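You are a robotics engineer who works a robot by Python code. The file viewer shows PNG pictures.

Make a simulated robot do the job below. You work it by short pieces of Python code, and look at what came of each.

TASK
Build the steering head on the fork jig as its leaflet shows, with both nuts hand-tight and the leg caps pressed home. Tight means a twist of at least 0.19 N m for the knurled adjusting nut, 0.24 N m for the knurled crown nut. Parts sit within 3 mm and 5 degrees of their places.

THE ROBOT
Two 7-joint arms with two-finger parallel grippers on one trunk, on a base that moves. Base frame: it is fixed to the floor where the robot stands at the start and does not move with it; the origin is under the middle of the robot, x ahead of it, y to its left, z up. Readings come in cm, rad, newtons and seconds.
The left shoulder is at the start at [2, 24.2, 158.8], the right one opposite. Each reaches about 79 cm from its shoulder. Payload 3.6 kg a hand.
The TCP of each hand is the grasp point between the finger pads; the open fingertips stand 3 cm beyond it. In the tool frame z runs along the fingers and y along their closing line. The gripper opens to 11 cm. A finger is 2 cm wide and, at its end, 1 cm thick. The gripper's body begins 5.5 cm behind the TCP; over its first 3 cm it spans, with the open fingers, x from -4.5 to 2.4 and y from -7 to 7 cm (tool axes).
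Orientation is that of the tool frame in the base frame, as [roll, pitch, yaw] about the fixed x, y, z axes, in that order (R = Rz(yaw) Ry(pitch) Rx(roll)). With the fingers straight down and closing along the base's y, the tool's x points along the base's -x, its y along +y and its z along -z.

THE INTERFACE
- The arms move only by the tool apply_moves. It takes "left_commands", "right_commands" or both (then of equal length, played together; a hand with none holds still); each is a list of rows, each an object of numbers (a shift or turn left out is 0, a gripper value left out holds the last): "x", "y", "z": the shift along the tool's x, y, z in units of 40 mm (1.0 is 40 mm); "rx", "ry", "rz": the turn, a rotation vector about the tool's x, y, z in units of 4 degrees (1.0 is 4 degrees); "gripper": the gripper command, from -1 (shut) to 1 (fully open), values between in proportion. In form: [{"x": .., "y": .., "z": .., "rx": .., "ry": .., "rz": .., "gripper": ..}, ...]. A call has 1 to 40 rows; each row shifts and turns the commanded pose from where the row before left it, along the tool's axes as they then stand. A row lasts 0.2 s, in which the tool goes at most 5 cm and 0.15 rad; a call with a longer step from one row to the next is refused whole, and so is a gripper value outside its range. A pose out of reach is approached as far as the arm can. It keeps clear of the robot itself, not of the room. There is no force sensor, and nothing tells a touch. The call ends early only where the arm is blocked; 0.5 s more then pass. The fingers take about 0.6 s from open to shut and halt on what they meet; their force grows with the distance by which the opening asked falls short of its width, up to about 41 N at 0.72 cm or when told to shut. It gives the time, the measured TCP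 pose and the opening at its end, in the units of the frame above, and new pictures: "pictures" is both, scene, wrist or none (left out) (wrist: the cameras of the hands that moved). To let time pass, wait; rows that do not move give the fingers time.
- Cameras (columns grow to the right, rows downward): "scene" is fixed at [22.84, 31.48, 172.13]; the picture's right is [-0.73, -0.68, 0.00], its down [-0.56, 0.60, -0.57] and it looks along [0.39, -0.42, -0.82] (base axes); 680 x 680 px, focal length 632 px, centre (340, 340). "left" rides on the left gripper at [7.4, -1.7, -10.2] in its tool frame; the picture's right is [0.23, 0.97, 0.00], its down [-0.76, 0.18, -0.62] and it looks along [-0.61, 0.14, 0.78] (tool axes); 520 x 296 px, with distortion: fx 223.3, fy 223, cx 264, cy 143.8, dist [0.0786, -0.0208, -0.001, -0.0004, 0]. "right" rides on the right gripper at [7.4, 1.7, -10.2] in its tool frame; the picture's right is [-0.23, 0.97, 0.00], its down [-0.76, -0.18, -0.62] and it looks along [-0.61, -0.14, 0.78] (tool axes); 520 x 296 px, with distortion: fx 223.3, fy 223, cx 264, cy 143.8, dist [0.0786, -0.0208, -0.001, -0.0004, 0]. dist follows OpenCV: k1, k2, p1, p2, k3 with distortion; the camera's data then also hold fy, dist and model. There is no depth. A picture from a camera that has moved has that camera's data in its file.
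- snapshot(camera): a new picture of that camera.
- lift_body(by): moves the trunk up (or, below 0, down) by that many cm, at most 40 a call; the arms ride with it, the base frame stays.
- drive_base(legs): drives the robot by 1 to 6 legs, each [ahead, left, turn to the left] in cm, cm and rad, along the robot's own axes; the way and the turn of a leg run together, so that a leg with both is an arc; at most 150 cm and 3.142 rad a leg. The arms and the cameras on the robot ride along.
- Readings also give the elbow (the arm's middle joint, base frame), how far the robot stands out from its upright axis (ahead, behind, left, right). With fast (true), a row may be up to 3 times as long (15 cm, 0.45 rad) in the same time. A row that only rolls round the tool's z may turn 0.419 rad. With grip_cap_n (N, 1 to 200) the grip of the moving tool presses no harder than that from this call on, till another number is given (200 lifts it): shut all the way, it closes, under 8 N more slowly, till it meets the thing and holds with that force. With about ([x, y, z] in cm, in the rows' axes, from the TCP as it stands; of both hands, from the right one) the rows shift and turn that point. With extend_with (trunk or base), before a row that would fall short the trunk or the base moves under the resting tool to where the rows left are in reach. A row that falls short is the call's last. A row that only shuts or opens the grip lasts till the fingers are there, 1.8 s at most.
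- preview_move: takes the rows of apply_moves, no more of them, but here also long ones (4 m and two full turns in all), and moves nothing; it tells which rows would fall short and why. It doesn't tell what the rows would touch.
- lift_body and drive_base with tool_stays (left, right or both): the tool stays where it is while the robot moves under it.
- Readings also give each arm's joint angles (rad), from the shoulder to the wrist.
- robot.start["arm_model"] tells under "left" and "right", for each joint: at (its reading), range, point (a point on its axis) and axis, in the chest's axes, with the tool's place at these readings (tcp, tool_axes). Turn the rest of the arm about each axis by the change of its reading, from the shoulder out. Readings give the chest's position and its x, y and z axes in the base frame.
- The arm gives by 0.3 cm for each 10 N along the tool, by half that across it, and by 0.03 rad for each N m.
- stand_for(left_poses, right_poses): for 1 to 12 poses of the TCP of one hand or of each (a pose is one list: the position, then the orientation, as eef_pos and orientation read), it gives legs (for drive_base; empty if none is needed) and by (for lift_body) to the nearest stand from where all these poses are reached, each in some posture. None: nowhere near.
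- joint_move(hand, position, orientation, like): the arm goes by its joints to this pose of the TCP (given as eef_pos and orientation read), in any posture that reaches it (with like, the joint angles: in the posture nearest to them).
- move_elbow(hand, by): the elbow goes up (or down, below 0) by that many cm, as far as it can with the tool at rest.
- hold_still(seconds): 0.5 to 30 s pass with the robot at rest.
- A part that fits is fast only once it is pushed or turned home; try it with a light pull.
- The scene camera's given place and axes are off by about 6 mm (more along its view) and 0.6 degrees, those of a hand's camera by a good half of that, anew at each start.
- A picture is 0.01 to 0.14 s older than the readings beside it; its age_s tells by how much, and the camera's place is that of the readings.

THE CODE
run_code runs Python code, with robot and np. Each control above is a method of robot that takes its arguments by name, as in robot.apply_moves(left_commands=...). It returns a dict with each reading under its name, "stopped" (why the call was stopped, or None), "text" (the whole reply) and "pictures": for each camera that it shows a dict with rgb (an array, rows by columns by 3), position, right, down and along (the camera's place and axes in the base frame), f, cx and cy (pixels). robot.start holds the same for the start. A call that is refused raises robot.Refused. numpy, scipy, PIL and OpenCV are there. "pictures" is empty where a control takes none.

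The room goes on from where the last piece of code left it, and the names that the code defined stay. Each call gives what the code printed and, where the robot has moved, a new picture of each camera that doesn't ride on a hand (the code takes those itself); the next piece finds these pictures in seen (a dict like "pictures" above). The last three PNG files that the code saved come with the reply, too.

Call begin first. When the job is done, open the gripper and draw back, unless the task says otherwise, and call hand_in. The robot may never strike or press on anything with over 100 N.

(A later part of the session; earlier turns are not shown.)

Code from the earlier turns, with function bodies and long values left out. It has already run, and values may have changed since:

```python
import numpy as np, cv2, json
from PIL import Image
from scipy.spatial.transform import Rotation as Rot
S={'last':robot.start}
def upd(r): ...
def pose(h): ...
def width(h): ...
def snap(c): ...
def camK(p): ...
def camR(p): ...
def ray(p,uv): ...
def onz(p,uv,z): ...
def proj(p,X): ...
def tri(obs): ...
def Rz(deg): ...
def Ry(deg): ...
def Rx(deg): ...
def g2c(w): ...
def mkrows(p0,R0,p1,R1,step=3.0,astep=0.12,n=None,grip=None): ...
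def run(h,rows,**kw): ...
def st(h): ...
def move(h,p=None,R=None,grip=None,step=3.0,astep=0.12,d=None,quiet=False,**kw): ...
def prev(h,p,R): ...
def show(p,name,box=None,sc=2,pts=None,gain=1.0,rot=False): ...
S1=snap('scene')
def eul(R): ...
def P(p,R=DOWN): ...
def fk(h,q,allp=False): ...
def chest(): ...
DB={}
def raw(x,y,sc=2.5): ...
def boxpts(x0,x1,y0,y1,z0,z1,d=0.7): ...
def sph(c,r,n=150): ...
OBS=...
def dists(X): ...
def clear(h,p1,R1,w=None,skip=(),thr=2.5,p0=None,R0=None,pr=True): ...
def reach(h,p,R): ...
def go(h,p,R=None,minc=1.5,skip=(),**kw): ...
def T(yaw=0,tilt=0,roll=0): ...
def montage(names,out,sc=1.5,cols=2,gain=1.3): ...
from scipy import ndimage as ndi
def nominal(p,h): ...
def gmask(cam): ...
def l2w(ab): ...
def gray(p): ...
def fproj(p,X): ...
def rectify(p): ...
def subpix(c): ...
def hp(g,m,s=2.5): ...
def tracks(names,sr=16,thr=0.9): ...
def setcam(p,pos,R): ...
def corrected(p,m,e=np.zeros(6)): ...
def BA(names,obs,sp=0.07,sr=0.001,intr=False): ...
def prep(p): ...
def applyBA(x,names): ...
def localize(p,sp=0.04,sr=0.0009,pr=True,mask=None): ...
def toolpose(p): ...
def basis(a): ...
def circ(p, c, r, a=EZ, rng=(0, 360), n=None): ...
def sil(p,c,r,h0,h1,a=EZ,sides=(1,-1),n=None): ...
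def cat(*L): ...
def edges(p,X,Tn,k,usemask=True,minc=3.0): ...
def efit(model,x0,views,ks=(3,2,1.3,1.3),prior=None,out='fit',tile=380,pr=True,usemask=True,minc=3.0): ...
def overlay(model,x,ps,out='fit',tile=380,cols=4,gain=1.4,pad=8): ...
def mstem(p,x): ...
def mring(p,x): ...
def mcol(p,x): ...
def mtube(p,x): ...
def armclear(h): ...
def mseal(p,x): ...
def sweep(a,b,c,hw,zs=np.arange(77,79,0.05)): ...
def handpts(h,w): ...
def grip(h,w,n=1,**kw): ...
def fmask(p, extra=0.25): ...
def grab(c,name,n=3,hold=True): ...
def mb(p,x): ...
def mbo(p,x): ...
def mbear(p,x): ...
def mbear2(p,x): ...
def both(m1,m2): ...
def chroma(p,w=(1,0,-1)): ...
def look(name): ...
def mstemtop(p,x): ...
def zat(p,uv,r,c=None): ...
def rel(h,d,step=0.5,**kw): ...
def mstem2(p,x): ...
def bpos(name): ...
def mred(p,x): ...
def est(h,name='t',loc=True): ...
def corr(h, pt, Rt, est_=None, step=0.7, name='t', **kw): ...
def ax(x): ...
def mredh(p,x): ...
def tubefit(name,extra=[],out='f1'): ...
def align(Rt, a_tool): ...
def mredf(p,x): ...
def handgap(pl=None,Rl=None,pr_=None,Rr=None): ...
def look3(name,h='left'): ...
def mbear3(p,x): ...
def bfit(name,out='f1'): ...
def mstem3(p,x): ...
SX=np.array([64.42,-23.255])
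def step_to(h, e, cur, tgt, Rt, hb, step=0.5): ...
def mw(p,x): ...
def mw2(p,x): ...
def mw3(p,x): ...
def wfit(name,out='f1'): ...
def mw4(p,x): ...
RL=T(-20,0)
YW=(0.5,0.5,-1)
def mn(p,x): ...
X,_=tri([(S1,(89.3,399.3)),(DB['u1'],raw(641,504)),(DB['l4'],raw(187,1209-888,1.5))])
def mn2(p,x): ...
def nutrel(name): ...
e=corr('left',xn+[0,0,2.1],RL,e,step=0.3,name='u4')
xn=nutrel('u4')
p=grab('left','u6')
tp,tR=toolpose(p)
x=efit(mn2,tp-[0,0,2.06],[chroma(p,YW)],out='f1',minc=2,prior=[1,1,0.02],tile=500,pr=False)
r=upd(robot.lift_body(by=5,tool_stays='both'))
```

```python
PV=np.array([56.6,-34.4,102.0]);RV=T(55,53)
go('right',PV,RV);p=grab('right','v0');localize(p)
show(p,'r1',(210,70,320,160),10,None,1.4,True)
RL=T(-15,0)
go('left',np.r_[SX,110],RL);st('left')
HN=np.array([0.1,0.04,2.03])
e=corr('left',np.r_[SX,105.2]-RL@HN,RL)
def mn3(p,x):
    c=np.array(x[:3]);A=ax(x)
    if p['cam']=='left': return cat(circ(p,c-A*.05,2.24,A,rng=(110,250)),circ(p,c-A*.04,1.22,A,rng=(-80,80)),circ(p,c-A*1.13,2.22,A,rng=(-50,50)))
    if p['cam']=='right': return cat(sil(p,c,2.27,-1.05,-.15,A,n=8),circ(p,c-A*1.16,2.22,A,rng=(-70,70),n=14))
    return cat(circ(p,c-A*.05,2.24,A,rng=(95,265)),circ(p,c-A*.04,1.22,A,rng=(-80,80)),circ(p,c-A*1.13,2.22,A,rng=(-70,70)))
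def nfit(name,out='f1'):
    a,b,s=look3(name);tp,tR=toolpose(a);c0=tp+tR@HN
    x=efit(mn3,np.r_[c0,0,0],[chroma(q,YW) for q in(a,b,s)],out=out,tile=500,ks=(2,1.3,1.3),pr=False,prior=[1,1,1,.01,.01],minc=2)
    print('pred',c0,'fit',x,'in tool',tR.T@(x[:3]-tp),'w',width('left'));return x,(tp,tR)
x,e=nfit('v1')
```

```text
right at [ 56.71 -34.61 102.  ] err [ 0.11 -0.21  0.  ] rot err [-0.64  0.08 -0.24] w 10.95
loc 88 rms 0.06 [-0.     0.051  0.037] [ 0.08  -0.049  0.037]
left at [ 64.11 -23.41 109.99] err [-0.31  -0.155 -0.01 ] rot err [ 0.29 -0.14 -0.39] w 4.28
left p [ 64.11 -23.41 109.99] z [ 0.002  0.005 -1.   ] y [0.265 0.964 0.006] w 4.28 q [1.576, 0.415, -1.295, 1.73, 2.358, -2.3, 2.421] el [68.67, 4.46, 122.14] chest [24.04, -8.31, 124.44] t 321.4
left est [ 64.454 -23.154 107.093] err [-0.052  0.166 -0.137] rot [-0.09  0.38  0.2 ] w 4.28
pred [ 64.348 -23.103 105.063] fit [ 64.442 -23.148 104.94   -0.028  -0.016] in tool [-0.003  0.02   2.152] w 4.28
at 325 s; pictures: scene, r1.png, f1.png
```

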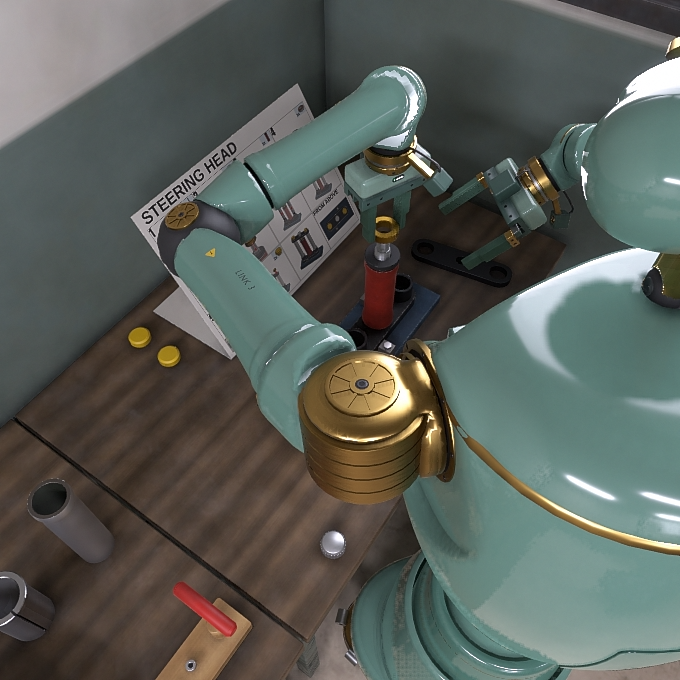

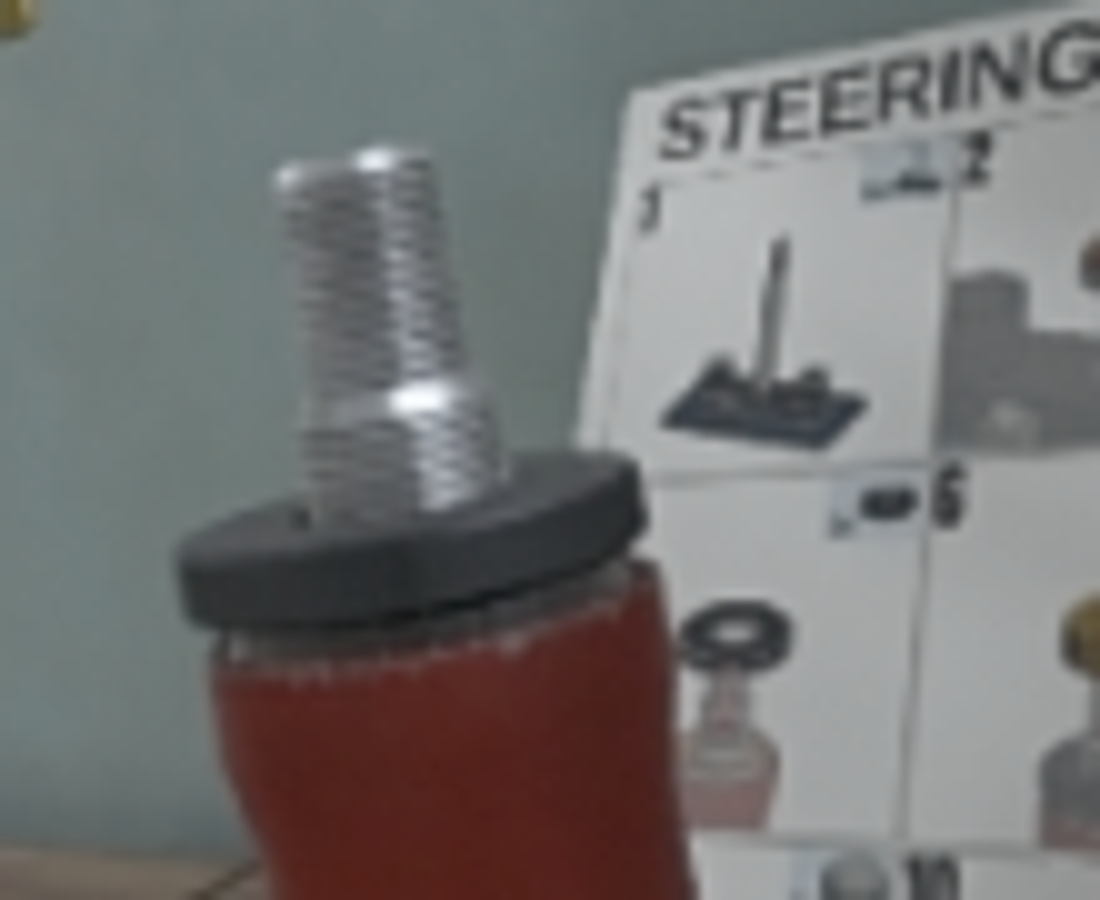

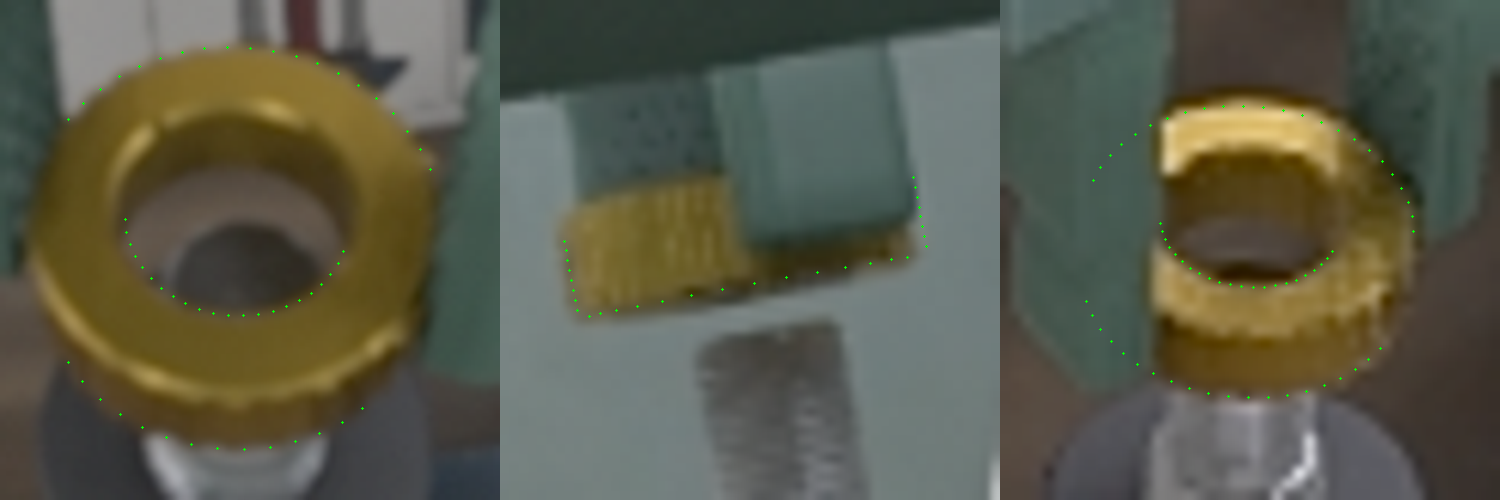

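```python
def mn4(p,x):
    c=np.array(x[:3]);A=ax(x);r,h,b=x[5:8]
    if p['cam']=='left': return cat(circ(p,c-A*.07,r-.04,A,rng=(110,250)),circ(p,c-A*.07,b+.04,A,rng=(-80,80)),circ(p,c-A*(h-.07),r-.04,A,rng=(-50,50)),circ(p,c-A*(h-.07),b+.04,A,rng=(135,225)))
    if p['cam']=='right': return cat(sil(p,c,r,-1.05,-.25,A,n=8),circ(p,c-A*(h-.02),r-.1,A,rng=(-60,60),n=14),circ(p,c-A*.02,r-.1,A,rng=(-60,-15),n=6),circ(p,c-A*.02,r-.1,A,rng=(15,60),n=6))
    return cat(circ(p,c-A*.07,r-.04,A,rng=(95,265)),circ(p,c-A*.07,b+.04,A,rng=(-80,80)),circ(p,c-A*(h-.07),r-.04,A,rng=(-70,70)))
vs=[chroma(DB['v1'+k],YW) for k in'lrs']
x=efit(mn4,np.r_[x[:3],0,0,2.23,1.3,1.22],vs,out='f1',tile=520,ks=(2,1.3,1.3),minc=2);print(e[1].T@(x[:3]-e[0]),e[1].T@ax(x))
show(DB['v1r'],'r1',(230,100,310,170),14,None,1.4,True);
```

```text
fit [ 64.441 -23.111 105.121  -0.005  -0.018   2.234   1.412   1.266] sd [0.014 0.007 0.016 0.007 0.007 0.009 0.02  0.01 ] res [(66, 0.29), (33, 0.31), (55, 0.18)]
[0.008 0.055 1.971] [ 0.006 -0.022 -1.   ]
at 325 s; pictures: f1.png, r1.png
```

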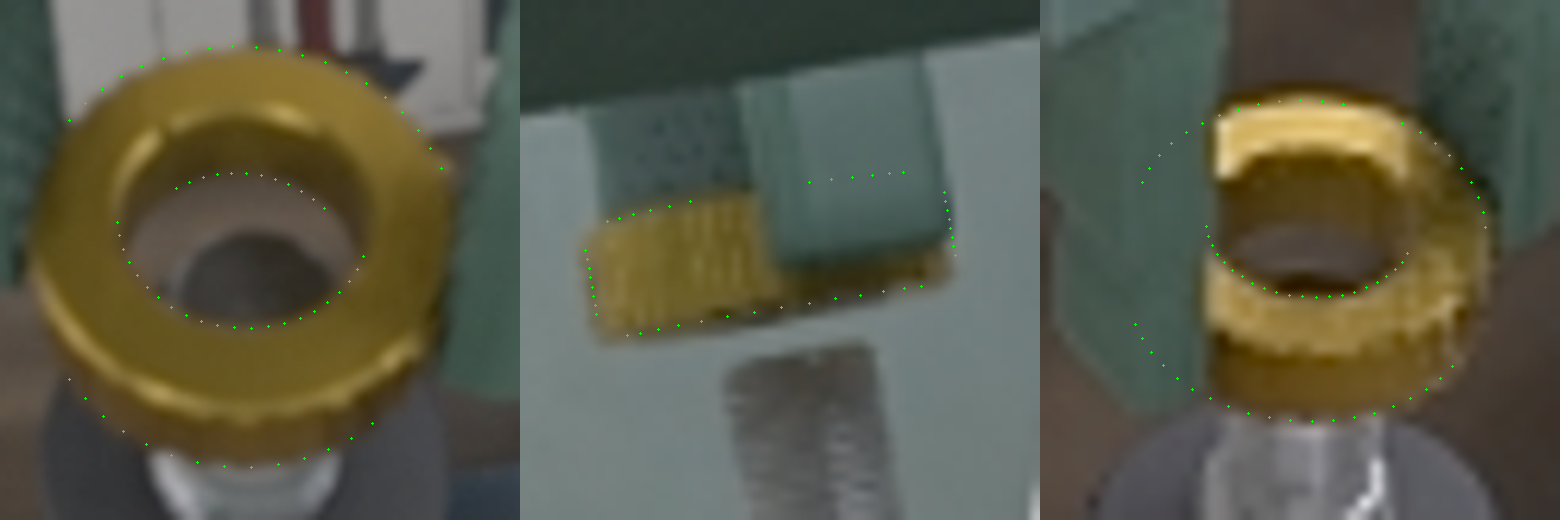

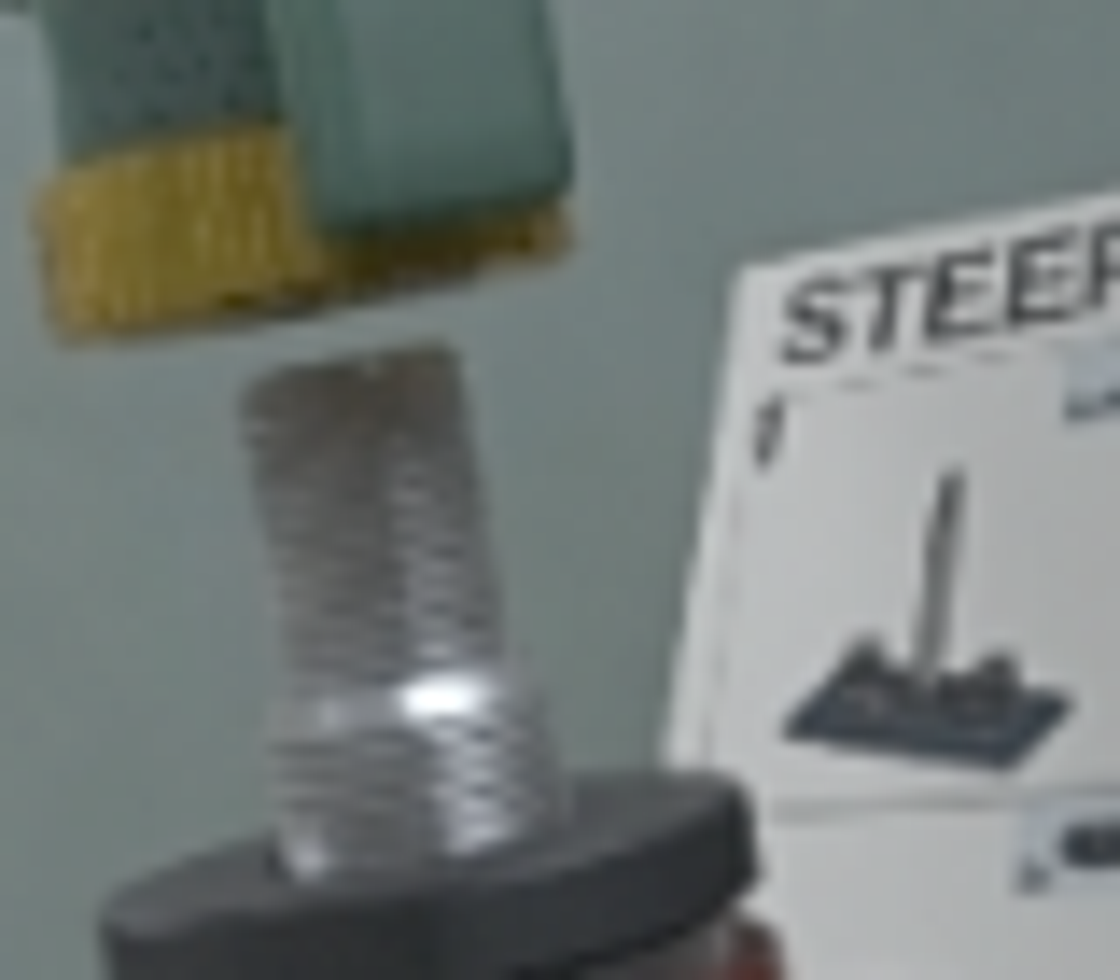

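```python
HN=np.array([0.01,0.055,1.97])
def nfit(name,out='f1'):
    a,b,s=look3(name);tp,tR=toolpose(a);c0=tp+tR@HN
    x=efit(lambda p,x:mn4(p,np.r_[x,2.234,1.41,1.266]),np.r_[c0,0,0],[chroma(q,YW) for q in(a,b,s)],out=out,tile=500,ks=(2,1.3,1.3),pr=False,prior=[1,1,1,.005,.005],minc=2)
    print('pred',c0,'fit',x,'tilt',np.degrees(tR[:2,2]).round(2),'w',width('left'));return x,(tp,tR)
step_to('left',e,x[:3],np.r_[SX,104.6],RL,HN,0.3);x,e=nfit('v2',None)
step_to('left',e,x[:3],np.r_[SX,102.7],RL,HN);x,e=nfit('v2',None)
step_to('left',e,x[:3],np.r_[SX,102.1],RL,HN,0.25);x,e=nfit('v3')
```

```text
pred [ 64.37  -23.25  104.653] fit [ 64.376 -23.257 104.66   -0.012  -0.001] tilt [ 0.39 -0.16] w 4.28
pred [ 64.351 -23.337 102.732] fit [ 64.35  -23.341 102.709  -0.     -0.005] tilt [-0.01  0.38] w 4.28
pred [ 64.438 -23.179 102.116] fit [ 64.426 -23.186 102.105   0.004   0.001] tilt [-0.12 -0.4 ] w 4.28
at 329 s; pictures: scene, f1.png
```

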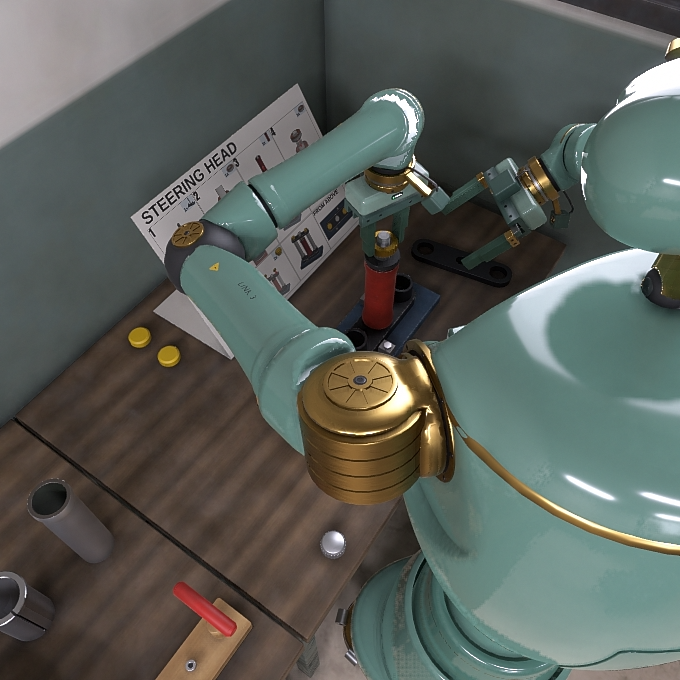

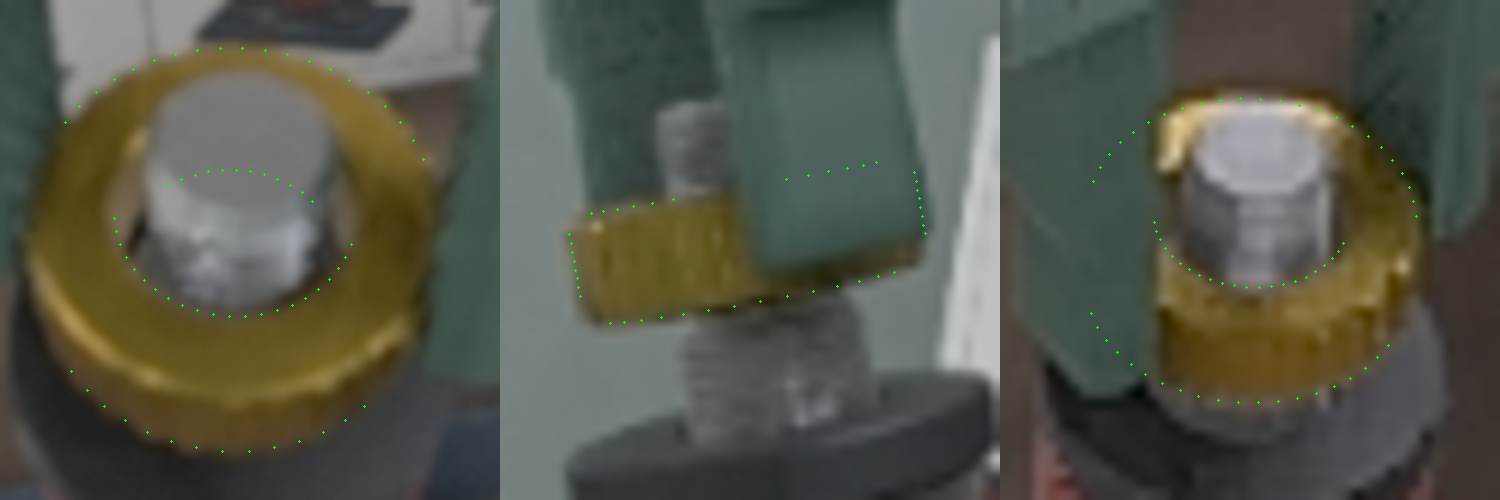

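```python
def halfR(tR,Rt,f=0.5): return Rot.from_rotvec(f*Rot.from_matrix(Rt@tR.T).as_rotvec()).as_matrix()@tR
step_to('left',e,x[:3],np.r_[SX+[0,0.015],101.8],halfR(e[1],RL,0.6),HN,0.15);x,e=nfit('v4',None)
z0=x[2]
for k in range(4):
    rel('left',[0,0,-0.3],0.15);x,e=nfit('v4');z0-=0.3;print('lag',x[2]-z0)
    if x[2]-z0>0.18: break
```

```text
pred [ 64.433 -23.15  101.836] fit [ 64.406 -23.167 101.871   0.002   0.002] tilt [-0.1  -0.38] w 4.28
left moved [-0.03  0.02 -0.19] asked [ 0.   0.  -0.3] now [ 64.38 -23.12 103.54] drot [0.03 0.11 0.  ] w 4.28
pred [ 64.437 -23.185 101.556] fit [ 64.412 -23.198 101.574   0.      0.003] tilt [-0.09 -0.41] w 4.28
lag 0.0032307108812972274
left moved [ 0.03 -0.08 -0.54] asked [ 0.   0.  -0.3] now [ 64.42 -23.2  103.  ] drot [0. 0. 0.] w 4.28
pred [ 64.46  -23.22  101.162] fit [ 64.436 -23.22  101.178   0.      0.003] tilt [-0.07 -0.38] w 4.28
lag -0.09355524991148911
left moved [ 0.15  0.   -0.05] asked [ 0.   0.  -0.3] now [ 64.57 -23.21 102.94] drot [-0.03 -0.11 -0.  ] w 4.28
pred [ 64.501 -23.249 101.053] fit [ 64.484 -23.252 101.042  -0.001   0.003] tilt [-0.09 -0.39] w 4.28
lag 0.07038762254835262
left moved [0. 0. 0.] asked [ 0.   0.  -0.3] now [ 64.57 -23.21 102.94] drot [-0.03 -0.11 -0.  ] w 4.28
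pred [ 64.494 -23.244 101.04 ] fit [ 64.47  -23.252 101.041   0.001   0.002] tilt [-0.03 -0.41] w 4.28
lag 0.37012334855582196
at 336 s; pictures: scene, f1.png
```

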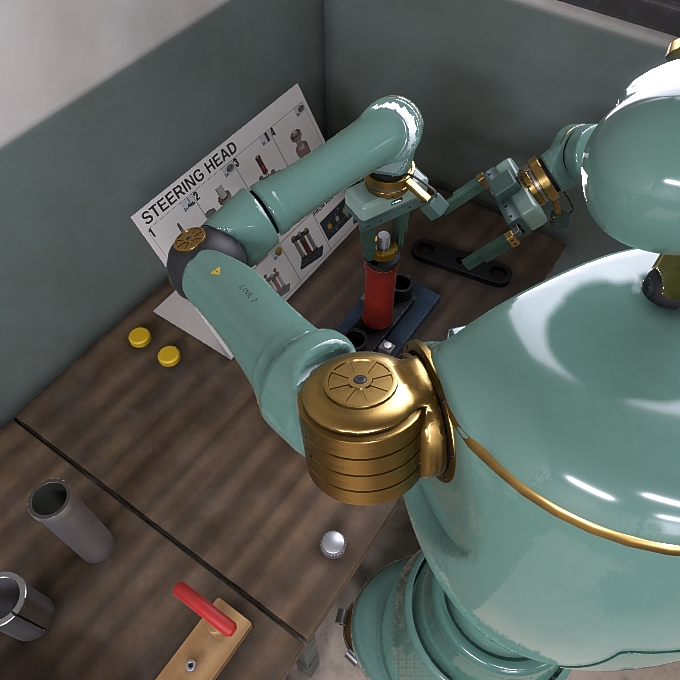

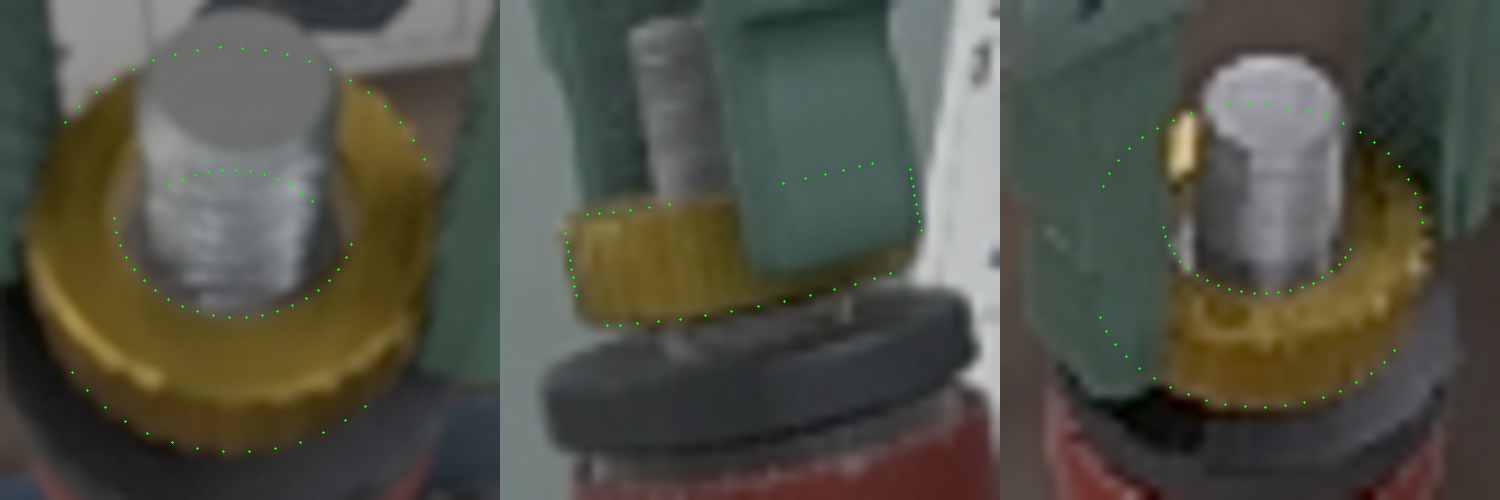

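```python
def yawof(R): return np.degrees(np.arctan2(-R[0,1],R[1,1]))
def wrap(a): return (a+180)%360-180
TS={}
def turn(h,deg,dz=0,rate=10,**kw):
    n=int(max(1,np.ceil(abs(deg)/rate)))
    r=run(h,[dict(rz=deg/n/4,z=-dz/n/4)]*n,**kw);upd(robot.hold_still(seconds=0.5))
    p,R=pose(h);TS['yaw']-=deg;TS['z']+=dz;TS['tot']+=deg
    al=[l for l in r['text'].split('\n') if 'allow' in l or 'short' in l]
    print('tot %.0f yaw %.1f lag %.2f deg | z %.2f zlag %.2f xy %s tilt %s w %.2f q7 %.3f'%(TS['tot'],yawof(R),wrap(yawof(R)-TS['yaw']),p[2],p[2]-TS['z'],p[:2]-SX,np.degrees(R[:2,2]).round(2),width(h),S['last'][h+'_joint angles'][6]),al[-1][-18:] if al else '')
    return r
def nutz(name='nz',out=None,z0=None):
    b=grab('right',name,hold=False);localize(b,pr=False)
    def m(p,x):
        c=np.r_[SX,x[0]];return circ(p,c-[0,0,1.39],2.13,rng=(-75,75),n=30)
    x=efit(m,[z0 or pose('left')[0][2]-1.95],[chroma(b,YW)],out=out,ks=(2,1.3,1.3),pr=False,minc=6);print('   nut top %.3f'%x[0]);return x[0]
def strip(names,out='r1',box=(225,75,305,145),sc=6,cols=3):
    ims=[show(DB[n],None,box,sc,None,1.4,True) for n in names]
    while len(ims)%cols: ims.append(ims[0]*0)
    Image.fromarray(np.vstack([np.hstack(ims[i:i+cols]) for i in range(0,len(ims),cols)])).save(out+'.png')
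TS.update(yaw=yawof(e[1]),z=e[0][2]-0.37,tot=0)
nutz('nz0')
for k in range(2):
    turn('left',60,0,grip_cap_n=20);nutz('nz%d'%(k+1))
strip(['nz0','nz1','nz2'])
```

```text
nut top 101.048
tot 60 yaw -74.7 lag 0.20 deg | z 102.91 zlag 0.27 xy [0.14  0.025] tilt [-0.14 -0.28] w 4.29 q7 1.395 f: [4.538, -2.443]
   nut top 101.013
tot 120 yaw -135.0 lag -0.13 deg | z 102.80 zlag 0.16 xy [ 0.13  -0.135] tilt [-0.23 -0.02] w 4.29 q7 0.344 f: [3.491, -3.491]
   nut top 101.018
at 340 s; pictures: scene, r1.png
```

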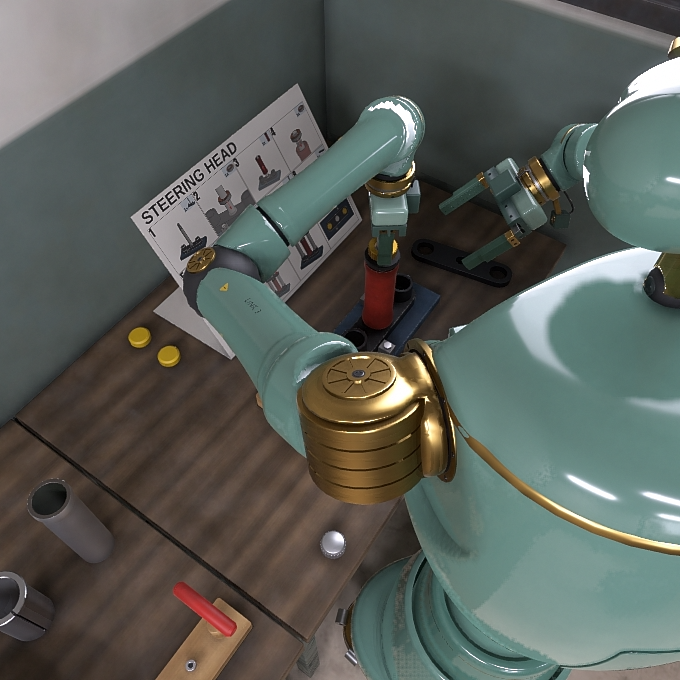

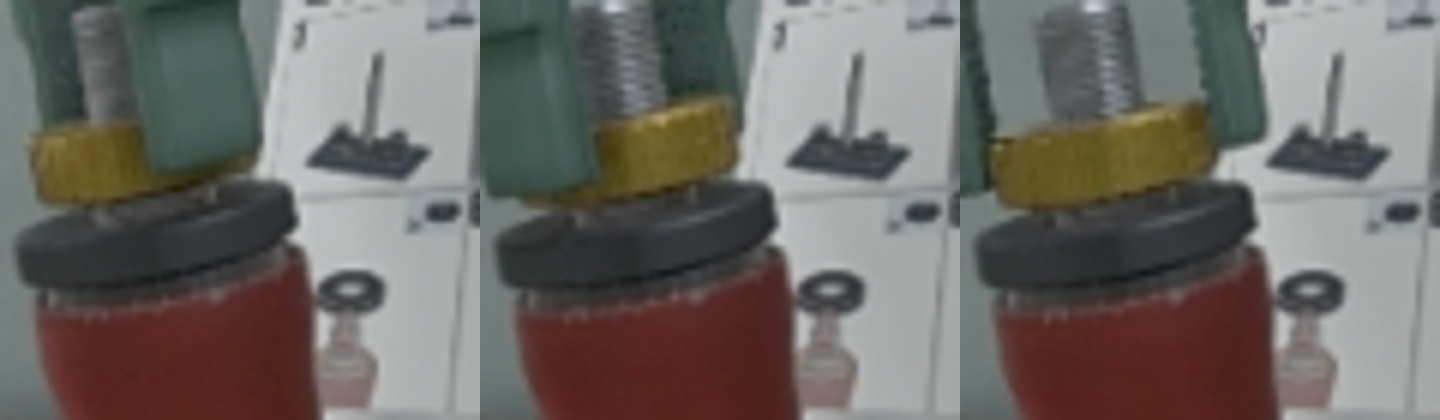

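```python
for k in range(3):
    turn('left',60,-0.04);nutz('nz%d'%(k))
strip(['nz0','nz1','nz2'])
```

```text
tot 180 yaw 165.0 lag -0.12 deg | z 102.78 zlag 0.18 xy [ 0.13  -0.125] tilt [-0.17  0.01] w 4.29 q7 -0.695 f: [2.443, -4.538]
   nut top 100.966
tot 240 yaw 104.9 lag -0.22 deg | z 102.75 zlag 0.19 xy [ 0.13  -0.115] tilt [0.03 0.01] w 4.29 q7 -1.737 f: [1.396, -5.585]
   nut top 100.934
tot 300 yaw 45.3 lag 0.19 deg | z 102.91 zlag 0.39 xy [ 0.2   -0.065] tilt [ 0.11 -0.1 ] w 4.29 q7 -2.714 f: [0.349, -6.283]
   nut top 100.940
at 346 s; pictures: scene, r1.png
```

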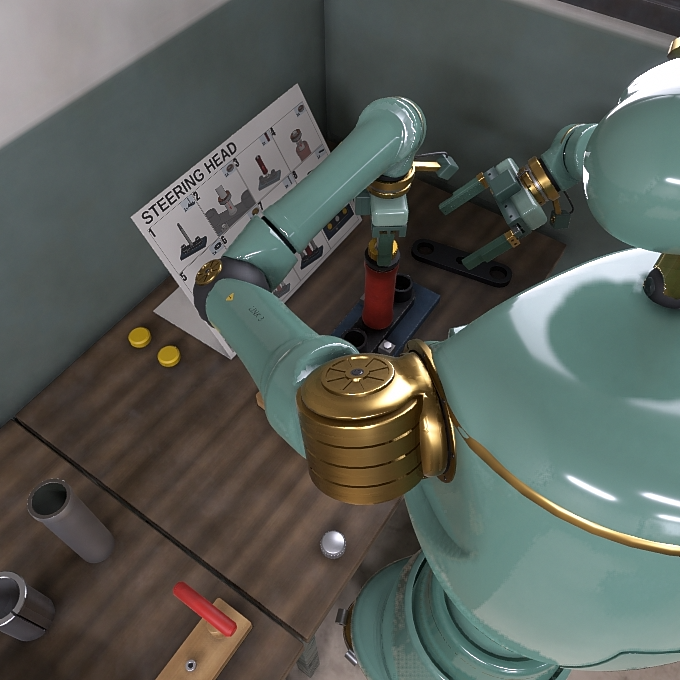

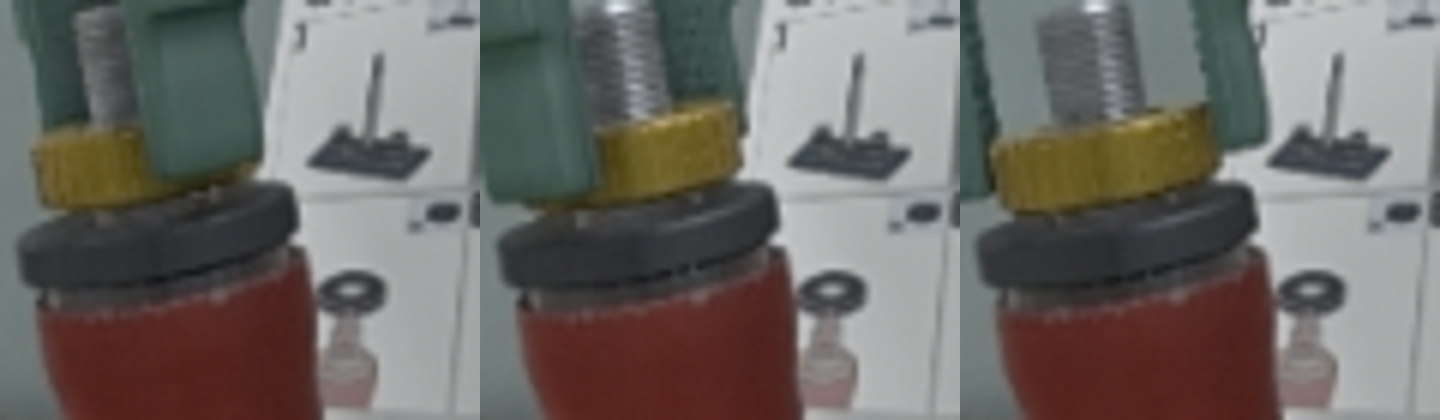

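```python
def unwind(h,deg,wopen):
    rel(h,[0,0,0.2],0.2)
    grip(h,wopen)
    n=int(np.ceil(deg/20));run(h,[dict(rz=-deg/n/4)]*n)
    e=est(h);print('est',e[0],'xy',e[0][:2]-SX,'yaw',yawof(e[1]),'tilt',np.degrees(e[1][:2,2]),'q7',S['last'][h+'_joint angles'][6]);return e
e=unwind('left',305,5.6);nz=nutz('nz0',z0=100.93)
```

```text
left moved [0. 0. 0.] asked [0.  0.  0.2] now [ 64.62 -23.32 102.91] drot [-0.    0.   -0.06] w 4.29
grip 5.59
est [ 64.501 -23.239 102.673] xy [0.081 0.016] yaw -10.05824422939273 tilt [ 0.001 -0.021] q7 2.091
   nut top 100.939
at 351 s; pictures: scene
```

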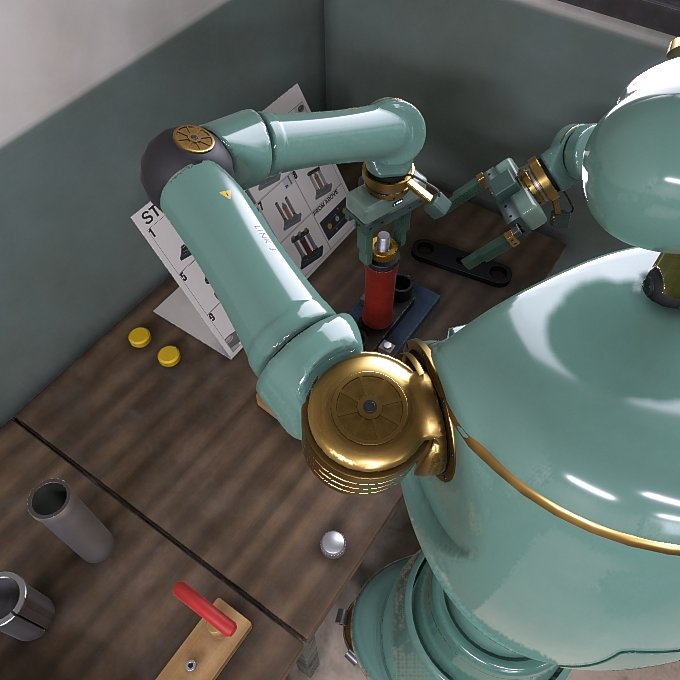

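```python
def recenter(h,e,z):
    tp,tR=e;d=np.r_[SX-tp[:2],z-tp[2]];d[:2]*=0.8
    Rt=T(yawof(tR),0)
    run(h,mkrows(tp,tR,tp+d,halfR(tR,Rt,0.5),0.3))
    e=est(h);print('recentred xy',e[0][:2]-SX,'z',e[0][2],'tilt',np.degrees(e[1][:2,2]));return e
def start_stroke(h,e,cap):
    TS.update(yaw=yawof(e[1]),z=e[0][2]);grip(h,0,grip_cap_n=cap)
for s_ in range(2):
    e=recenter('left',e,nz+1.95);start_stroke('left',e,20)
    for k in range(3):
        turn('left',90,-0.0375-(0.05 if k==0 else 0),rate=12)
    nz=nutz('nz%d'%s_,z0=nz-0.11)
    grip('left',5.6);run('left',[dict(rz=-270/14/4)]*14);e=est('left');print('q7',S['last']['left_joint angles'][6],e[0])
    nz=nutz('nz%d'%s_,z0=nz)
strip(['nz0','nz1'],cols=2)
```

```text
recentred xy [ 0.078 -0.096] z 102.85860690480816 tilt [-0.007 -0.028]
grip 4.38
tot 390 yaw -100.4 lag -0.31 deg | z 102.75 zlag -0.02 xy [ 0.06  -0.095] tilt [-0.03  0.01] w 4.36 q7 0.649 f: [4.189, -2.967]
tot 480 yaw 169.6 lag -0.27 deg | z 102.68 zlag -0.05 xy [-0.06   0.065] tilt [-0.24 -0.05] w 4.36 q7 -0.799 f: [2.618, -4.538]
tot 570 yaw 79.7 lag -0.17 deg | z 102.65 zlag -0.05 xy [-0.03   0.075] tilt [-0.01  0.12] w 4.36 q7 -2.210 f: [1.047, -6.109]
   nut top 100.839
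grip 5.56
q7 2.1 [ 64.501 -23.309 102.811]
   nut top 100.837
recentred xy [-0.036 -0.084] z 102.76510155880365 tilt [-0.062 -0.057]
grip 4.35
tot 660 yaw -100.0 lag -0.12 deg | z 102.67 zlag -0.01 xy [0.17  0.235] tilt [-0.    0.18] w 4.35 q7 0.654 f: [4.189, -2.967]
tot 750 yaw 169.7 lag -0.36 deg | z 102.69 zlag 0.05 xy [0.13  0.025] tilt [ 0.57 -0.07] w 4.35 q7 -0.792 f: [2.618, -4.538]
tot 840 yaw 79.9 lag -0.20 deg | z 102.60 zlag -0.00 xy [-0.02  -0.075] tilt [ 0.17 -0.21] w 4.35 q7 -2.218 f: [1.047, -6.109]
   nut top 100.747
grip 5.55
q7 2.098 [ 64.374 -23.202 102.668]
   nut top 100.710
at 379 s; pictures: scene, r1.png
```

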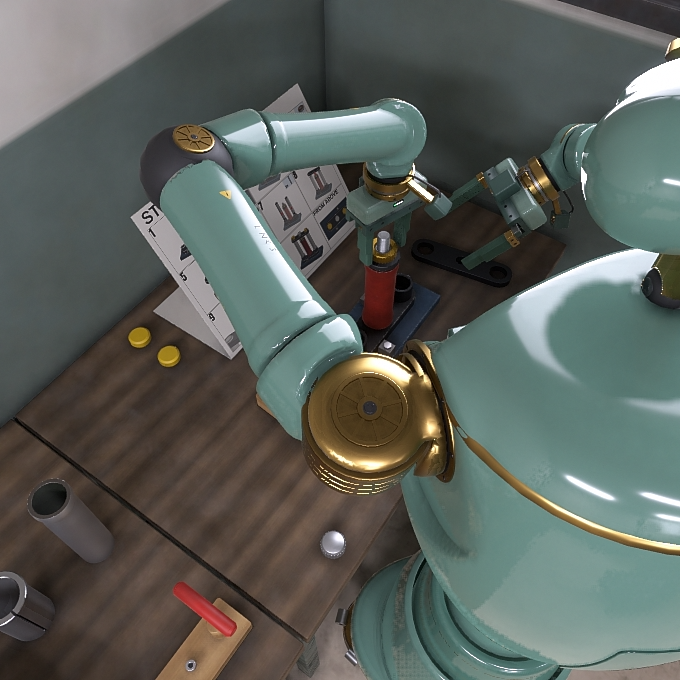

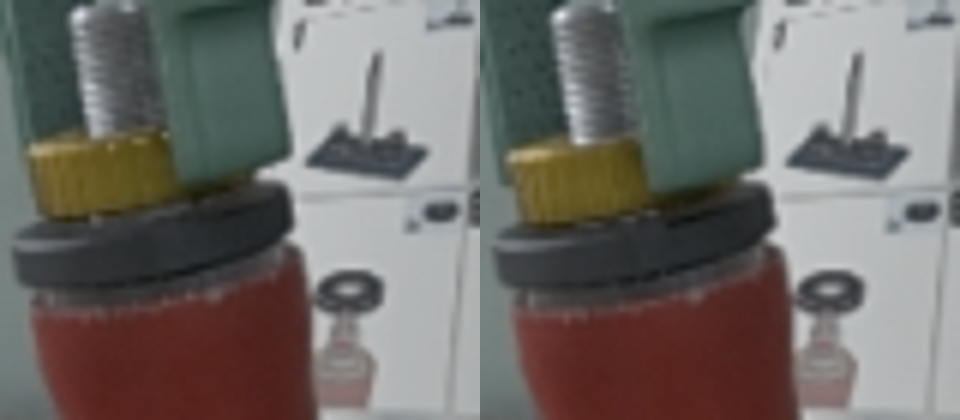

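```python
def lagnow(h): return wrap(yawof(pose(h)[1])-TS['yaw'])
stop=False
for s_ in range(2):
    e=recenter('left',e,nz+1.97);start_stroke('left',e,18)
    done=0
    for k in range(6):
        turn('left',45,-0.019-(0.05 if k==0 else 0),rate=9);done+=45
        if lagnow('left')>0.55: stop=True;break
    nz=nutz('nz%d'%s_,z0=nz-0.11)
    if stop: break
    grip('left',5.6);run('left',[dict(rz=-270/14/4)]*14);e=est('left')
    nz=nutz('nz%d'%s_,z0=nz)
print(stop,done)
strip(['nz0','nz1'],cols=2)
```

```text
recentred xy [0.001 0.016] z 102.61414407515726 tilt [ 0.117 -0.038]
grip 4.39
tot 885 yaw -54.9 lag 0.03 deg | z 102.65 zlag 0.10 xy [0.05  0.005] tilt [ 0.21 -0.14] w 4.39 q7 1.374 f: [4.887, -2.094]
tot 930 yaw -100.1 lag -0.17 deg | z 102.63 zlag 0.10 xy [ 0.05  -0.005] tilt [-0.05 -0.11] w 4.39 q7 0.653 f: [4.189, -2.967]
tot 975 yaw -145.0 lag -0.04 deg | z 102.65 zlag 0.14 xy [ 0.05  -0.045] tilt [0.21 0.1 ] w 4.39 q7 -0.070 f: [3.316, -3.665]
tot 1020 yaw 170.0 lag -0.07 deg | z 102.63 zlag 0.14 xy [ 0.05  -0.035] tilt [ 0.21 -0.13] w 4.39 q7 -0.801 f: [2.618, -4.538]
tot 1065 yaw 125.1 lag 0.07 deg | z 102.65 zlag 0.18 xy [-0.05  -0.005] tilt [ 0.23 -0.26] w 4.33 q7 -1.511 f: [1.745, -5.236]
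tot 1110 yaw 80.2 lag 0.15 deg | z 102.67 zlag 0.22 xy [-0.02  -0.055] tilt [0.18 0.14] w 4.34 q7 -2.208 f: [1.047, -6.109]
   nut top 100.612
grip 5.62
   nut top 100.611
recentred xy [-0.033 -0.041] z 102.50708863397921 tilt [-0.001  0.246]
grip 4.36
tot 1155 yaw -54.8 lag 0.12 deg | z 102.61 zlag 0.17 xy [-0.12   0.135] tilt [ 0.09 -0.07] w 4.30 q7 1.379 f: [4.887, -2.094]
tot 1200 yaw -99.6 lag 0.31 deg | z 102.44 zlag 0.02 xy [0.1   0.055] tilt [0.05 0.11] w 4.36 q7 0.651 f: [4.189, -2.967]
tot 1245 yaw -144.7 lag 0.16 deg | z 102.41 zlag 0.01 xy [0.1   0.015] tilt [-0.03 -0.06] w 4.37 q7 -0.072 f: [3.316, -3.665]
tot 1290 yaw 170.4 lag 0.24 deg | z 102.52 zlag 0.14 xy [ 0.    -0.005] tilt [-0.1   0.11] w 4.33 q7 -0.801 f: [2.618, -4.538]
tot 1335 yaw 125.1 lag -0.02 deg | z 102.39 zlag 0.03 xy [ 0.03  -0.025] tilt [-0.11 -0.01] w 4.32 q7 -1.520 f: [1.745, -5.236]
tot 1380 yaw 80.3 lag 0.17 deg | z 102.56 zlag 0.22 xy [ 0.12  -0.015] tilt [-0.08  0.07] w 4.32 q7 -2.213 f: [1.047, -6.109]
   nut top 100.612
grip 5.64
   nut top 100.613
False 270
at 414 s; pictures: scene, r1.png
```

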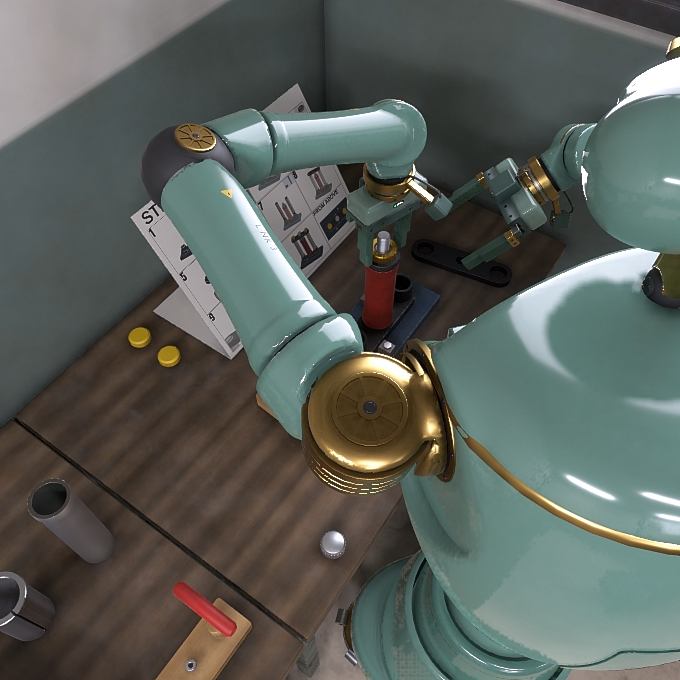

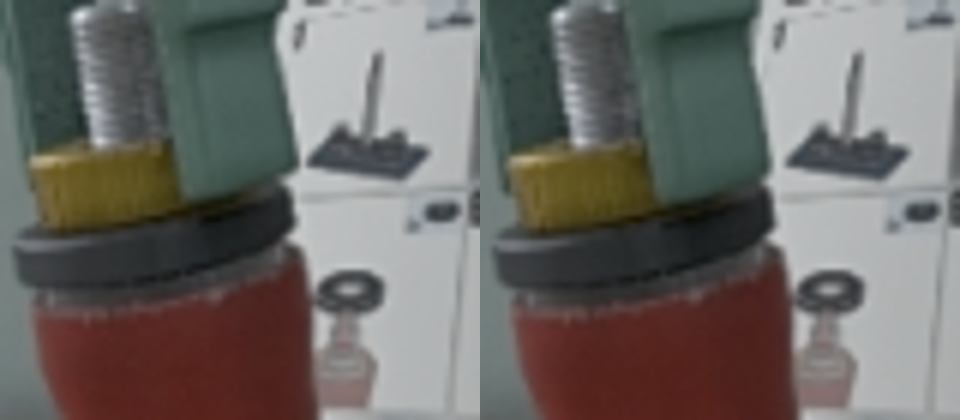

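```python
def knurl(p,z,r=2.22,c=None,th=np.arange(0,360,0.5),dz=(0.35,1.05)):
    c=SX if c is None else c
    zz=np.linspace(z-dz[1],z-dz[0],8);a=np.radians(th)
    X=np.stack([np.broadcast_to(c[0]+r*np.cos(a),(8,len(a))),np.broadcast_to(c[1]+r*np.sin(a),(8,len(a))),np.broadcast_to(zz[:,None],(8,len(a)))],-1)
    uv=fproj(p,X).astype(np.float32);return cv2.remap(gray(p),uv[...,0],uv[...,1],cv2.INTER_CUBIC).mean(0)
e=recenter('left',e,102.55);start_stroke('left',e,18)
TH=np.arange(170,232,0.5);KR=[];KL=[]
def rec():
    b=grab('right','kr',hold=False,n=4);localize(b,pr=False);KR.append(knurl(b,100.61,th=TH))
    a=grab('left','kl',hold=False,n=3);KL.append(show(a,None,(215,60,305,150),4,None,1.4,True))
rec()
for k in range(5):
    turn('left',3,0,rate=1.5);rec()
A=np.array(KR);A=A-ndi.gaussian_filter1d(A,10,axis=1)
Image.fromarray(cv2.resize(np.clip(128+A*15,0,255).astype(np.uint8),None,fx=9,fy=60,interpolation=cv2.INTER_NEAREST)).save('r1.png')
Image.fromarray(np.vstack([np.hstack(KL[:3]),np.hstack(KL[3:])])).save('r2.png')
```

```text
recentred xy [-0.06   0.003] z 102.53825867048657 tilt [ 0.109 -0.011]
grip 4.33
tot 1383 yaw -12.6 lag 0.15 deg | z 102.51 zlag -0.03 xy [ 0.    -0.065] tilt [-0.04 -0.2 ] w 4.30 q7 2.046 of: [5.76, -1.396]
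tot 1386 yaw -15.1 lag 0.63 deg | z 102.50 zlag -0.04 xy [-0.07  -0.055] tilt [-0.15 -0.11] w 4.30 q7 2.004 f: [5.585, -1.571]
tot 1389 yaw -18.0 lag 0.71 deg | z 102.49 zlag -0.05 xy [-0.01  -0.065] tilt [-0.24 -0.38] w 4.33 q7 1.953 f: [5.585, -1.571]
tot 1392 yaw -21.1 lag 0.62 deg | z 102.48 zlag -0.06 xy [-0.01  -0.075] tilt [-0.02 -0.21] w 4.35 q7 1.908 f: [5.585, -1.571]
tot 1395 yaw -24.2 lag 0.58 deg | z 102.48 zlag -0.06 xy [-0.04  -0.055] tilt [-0.06 -0.14] w 4.36 q7 1.861 f: [5.411, -1.571]
at 422 s; pictures: scene, r1.png, r2.png
```

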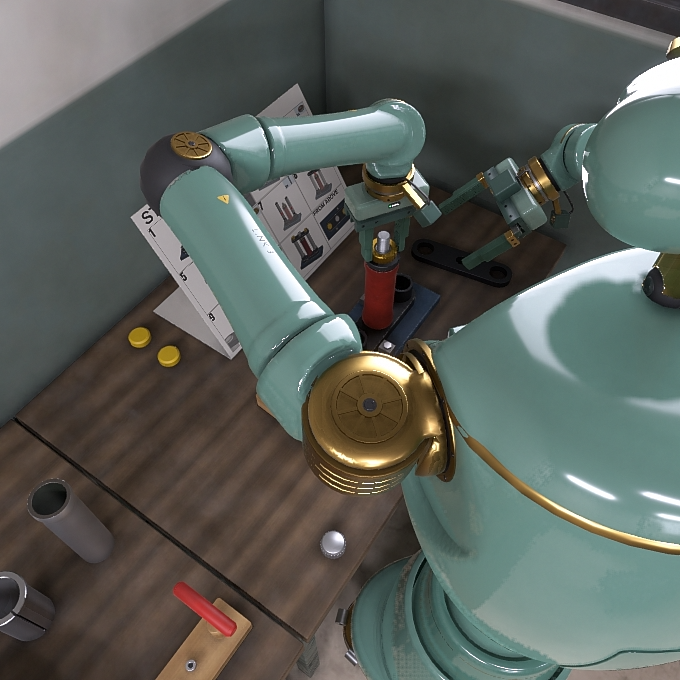

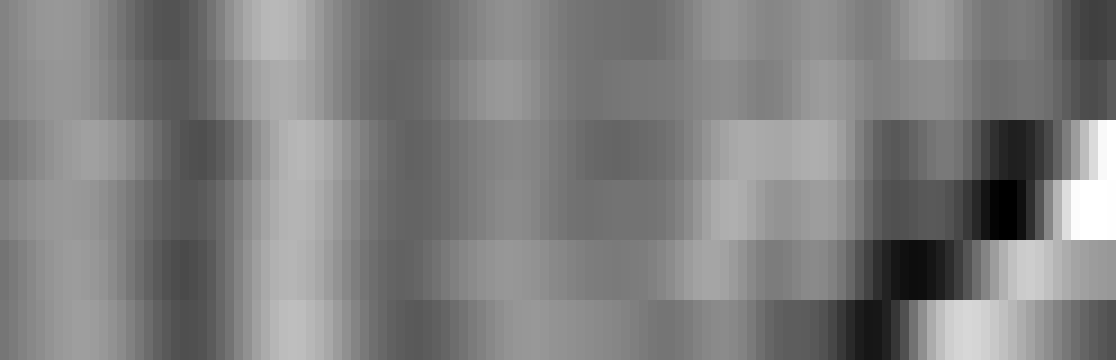

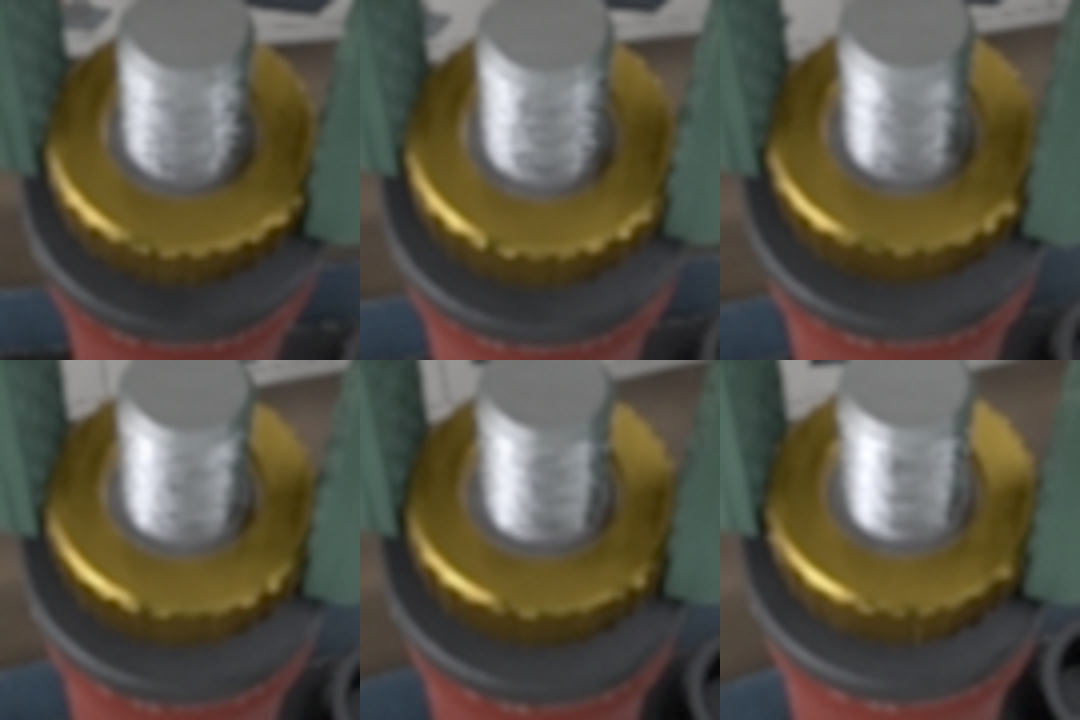

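```python
grip('left',0,grip_cap_n=32)
KR=[];KL=[];TH=np.arange(160,222,0.5);rec()
for k in range(5):
    turn('left',2.5,0,rate=1.25);rec()
A=np.array(KR);A=A-ndi.gaussian_filter1d(A,10,axis=1)
Image.fromarray(cv2.resize(np.clip(128+A*15,0,255).astype(np.uint8),None,fx=9,fy=60,interpolation=cv2.INTER_NEAREST)).save('r1.png')
grip('left',5.8);upd(robot.hold_still(seconds=0.5));print('lag after release',lagnow('left'));nutz(z0=100.6)
```

```text
grip 4.32
tot 1398 yaw -26.4 lag 0.79 deg | z 102.47 zlag -0.07 xy [-0.06  -0.035] tilt [-0.09 -0.31] w 4.33 q7 1.824 f: [5.411, -1.745]
tot 1400 yaw -28.9 lag 0.82 deg | z 102.47 zlag -0.07 xy [-0.07  -0.025] tilt [-0.26 -0.35] w 4.34 q7 1.782 f: [5.411, -1.745]
tot 1402 yaw -31.7 lag 0.57 deg | z 102.49 zlag -0.05 xy [-0.03  -0.055] tilt [-0.21 -0.12] w 4.32 q7 1.737 f: [5.411, -1.745]
tot 1405 yaw -34.4 lag 0.32 deg | z 102.49 zlag -0.05 xy [-0.04  -0.045] tilt [-0.28 -0.2 ] w 4.30 q7 1.695 f: [5.236, -1.745]
tot 1408 yaw -36.5 lag 0.71 deg | z 102.49 zlag -0.05 xy [-0.05  -0.025] tilt [-0.47 -0.05] w 4.28 q7 1.656 of: [5.236, -1.92]
grip 5.8
lag after release 0.015744275222175474
   nut top 100.578
at 429 s; pictures: scene, r1.png
```

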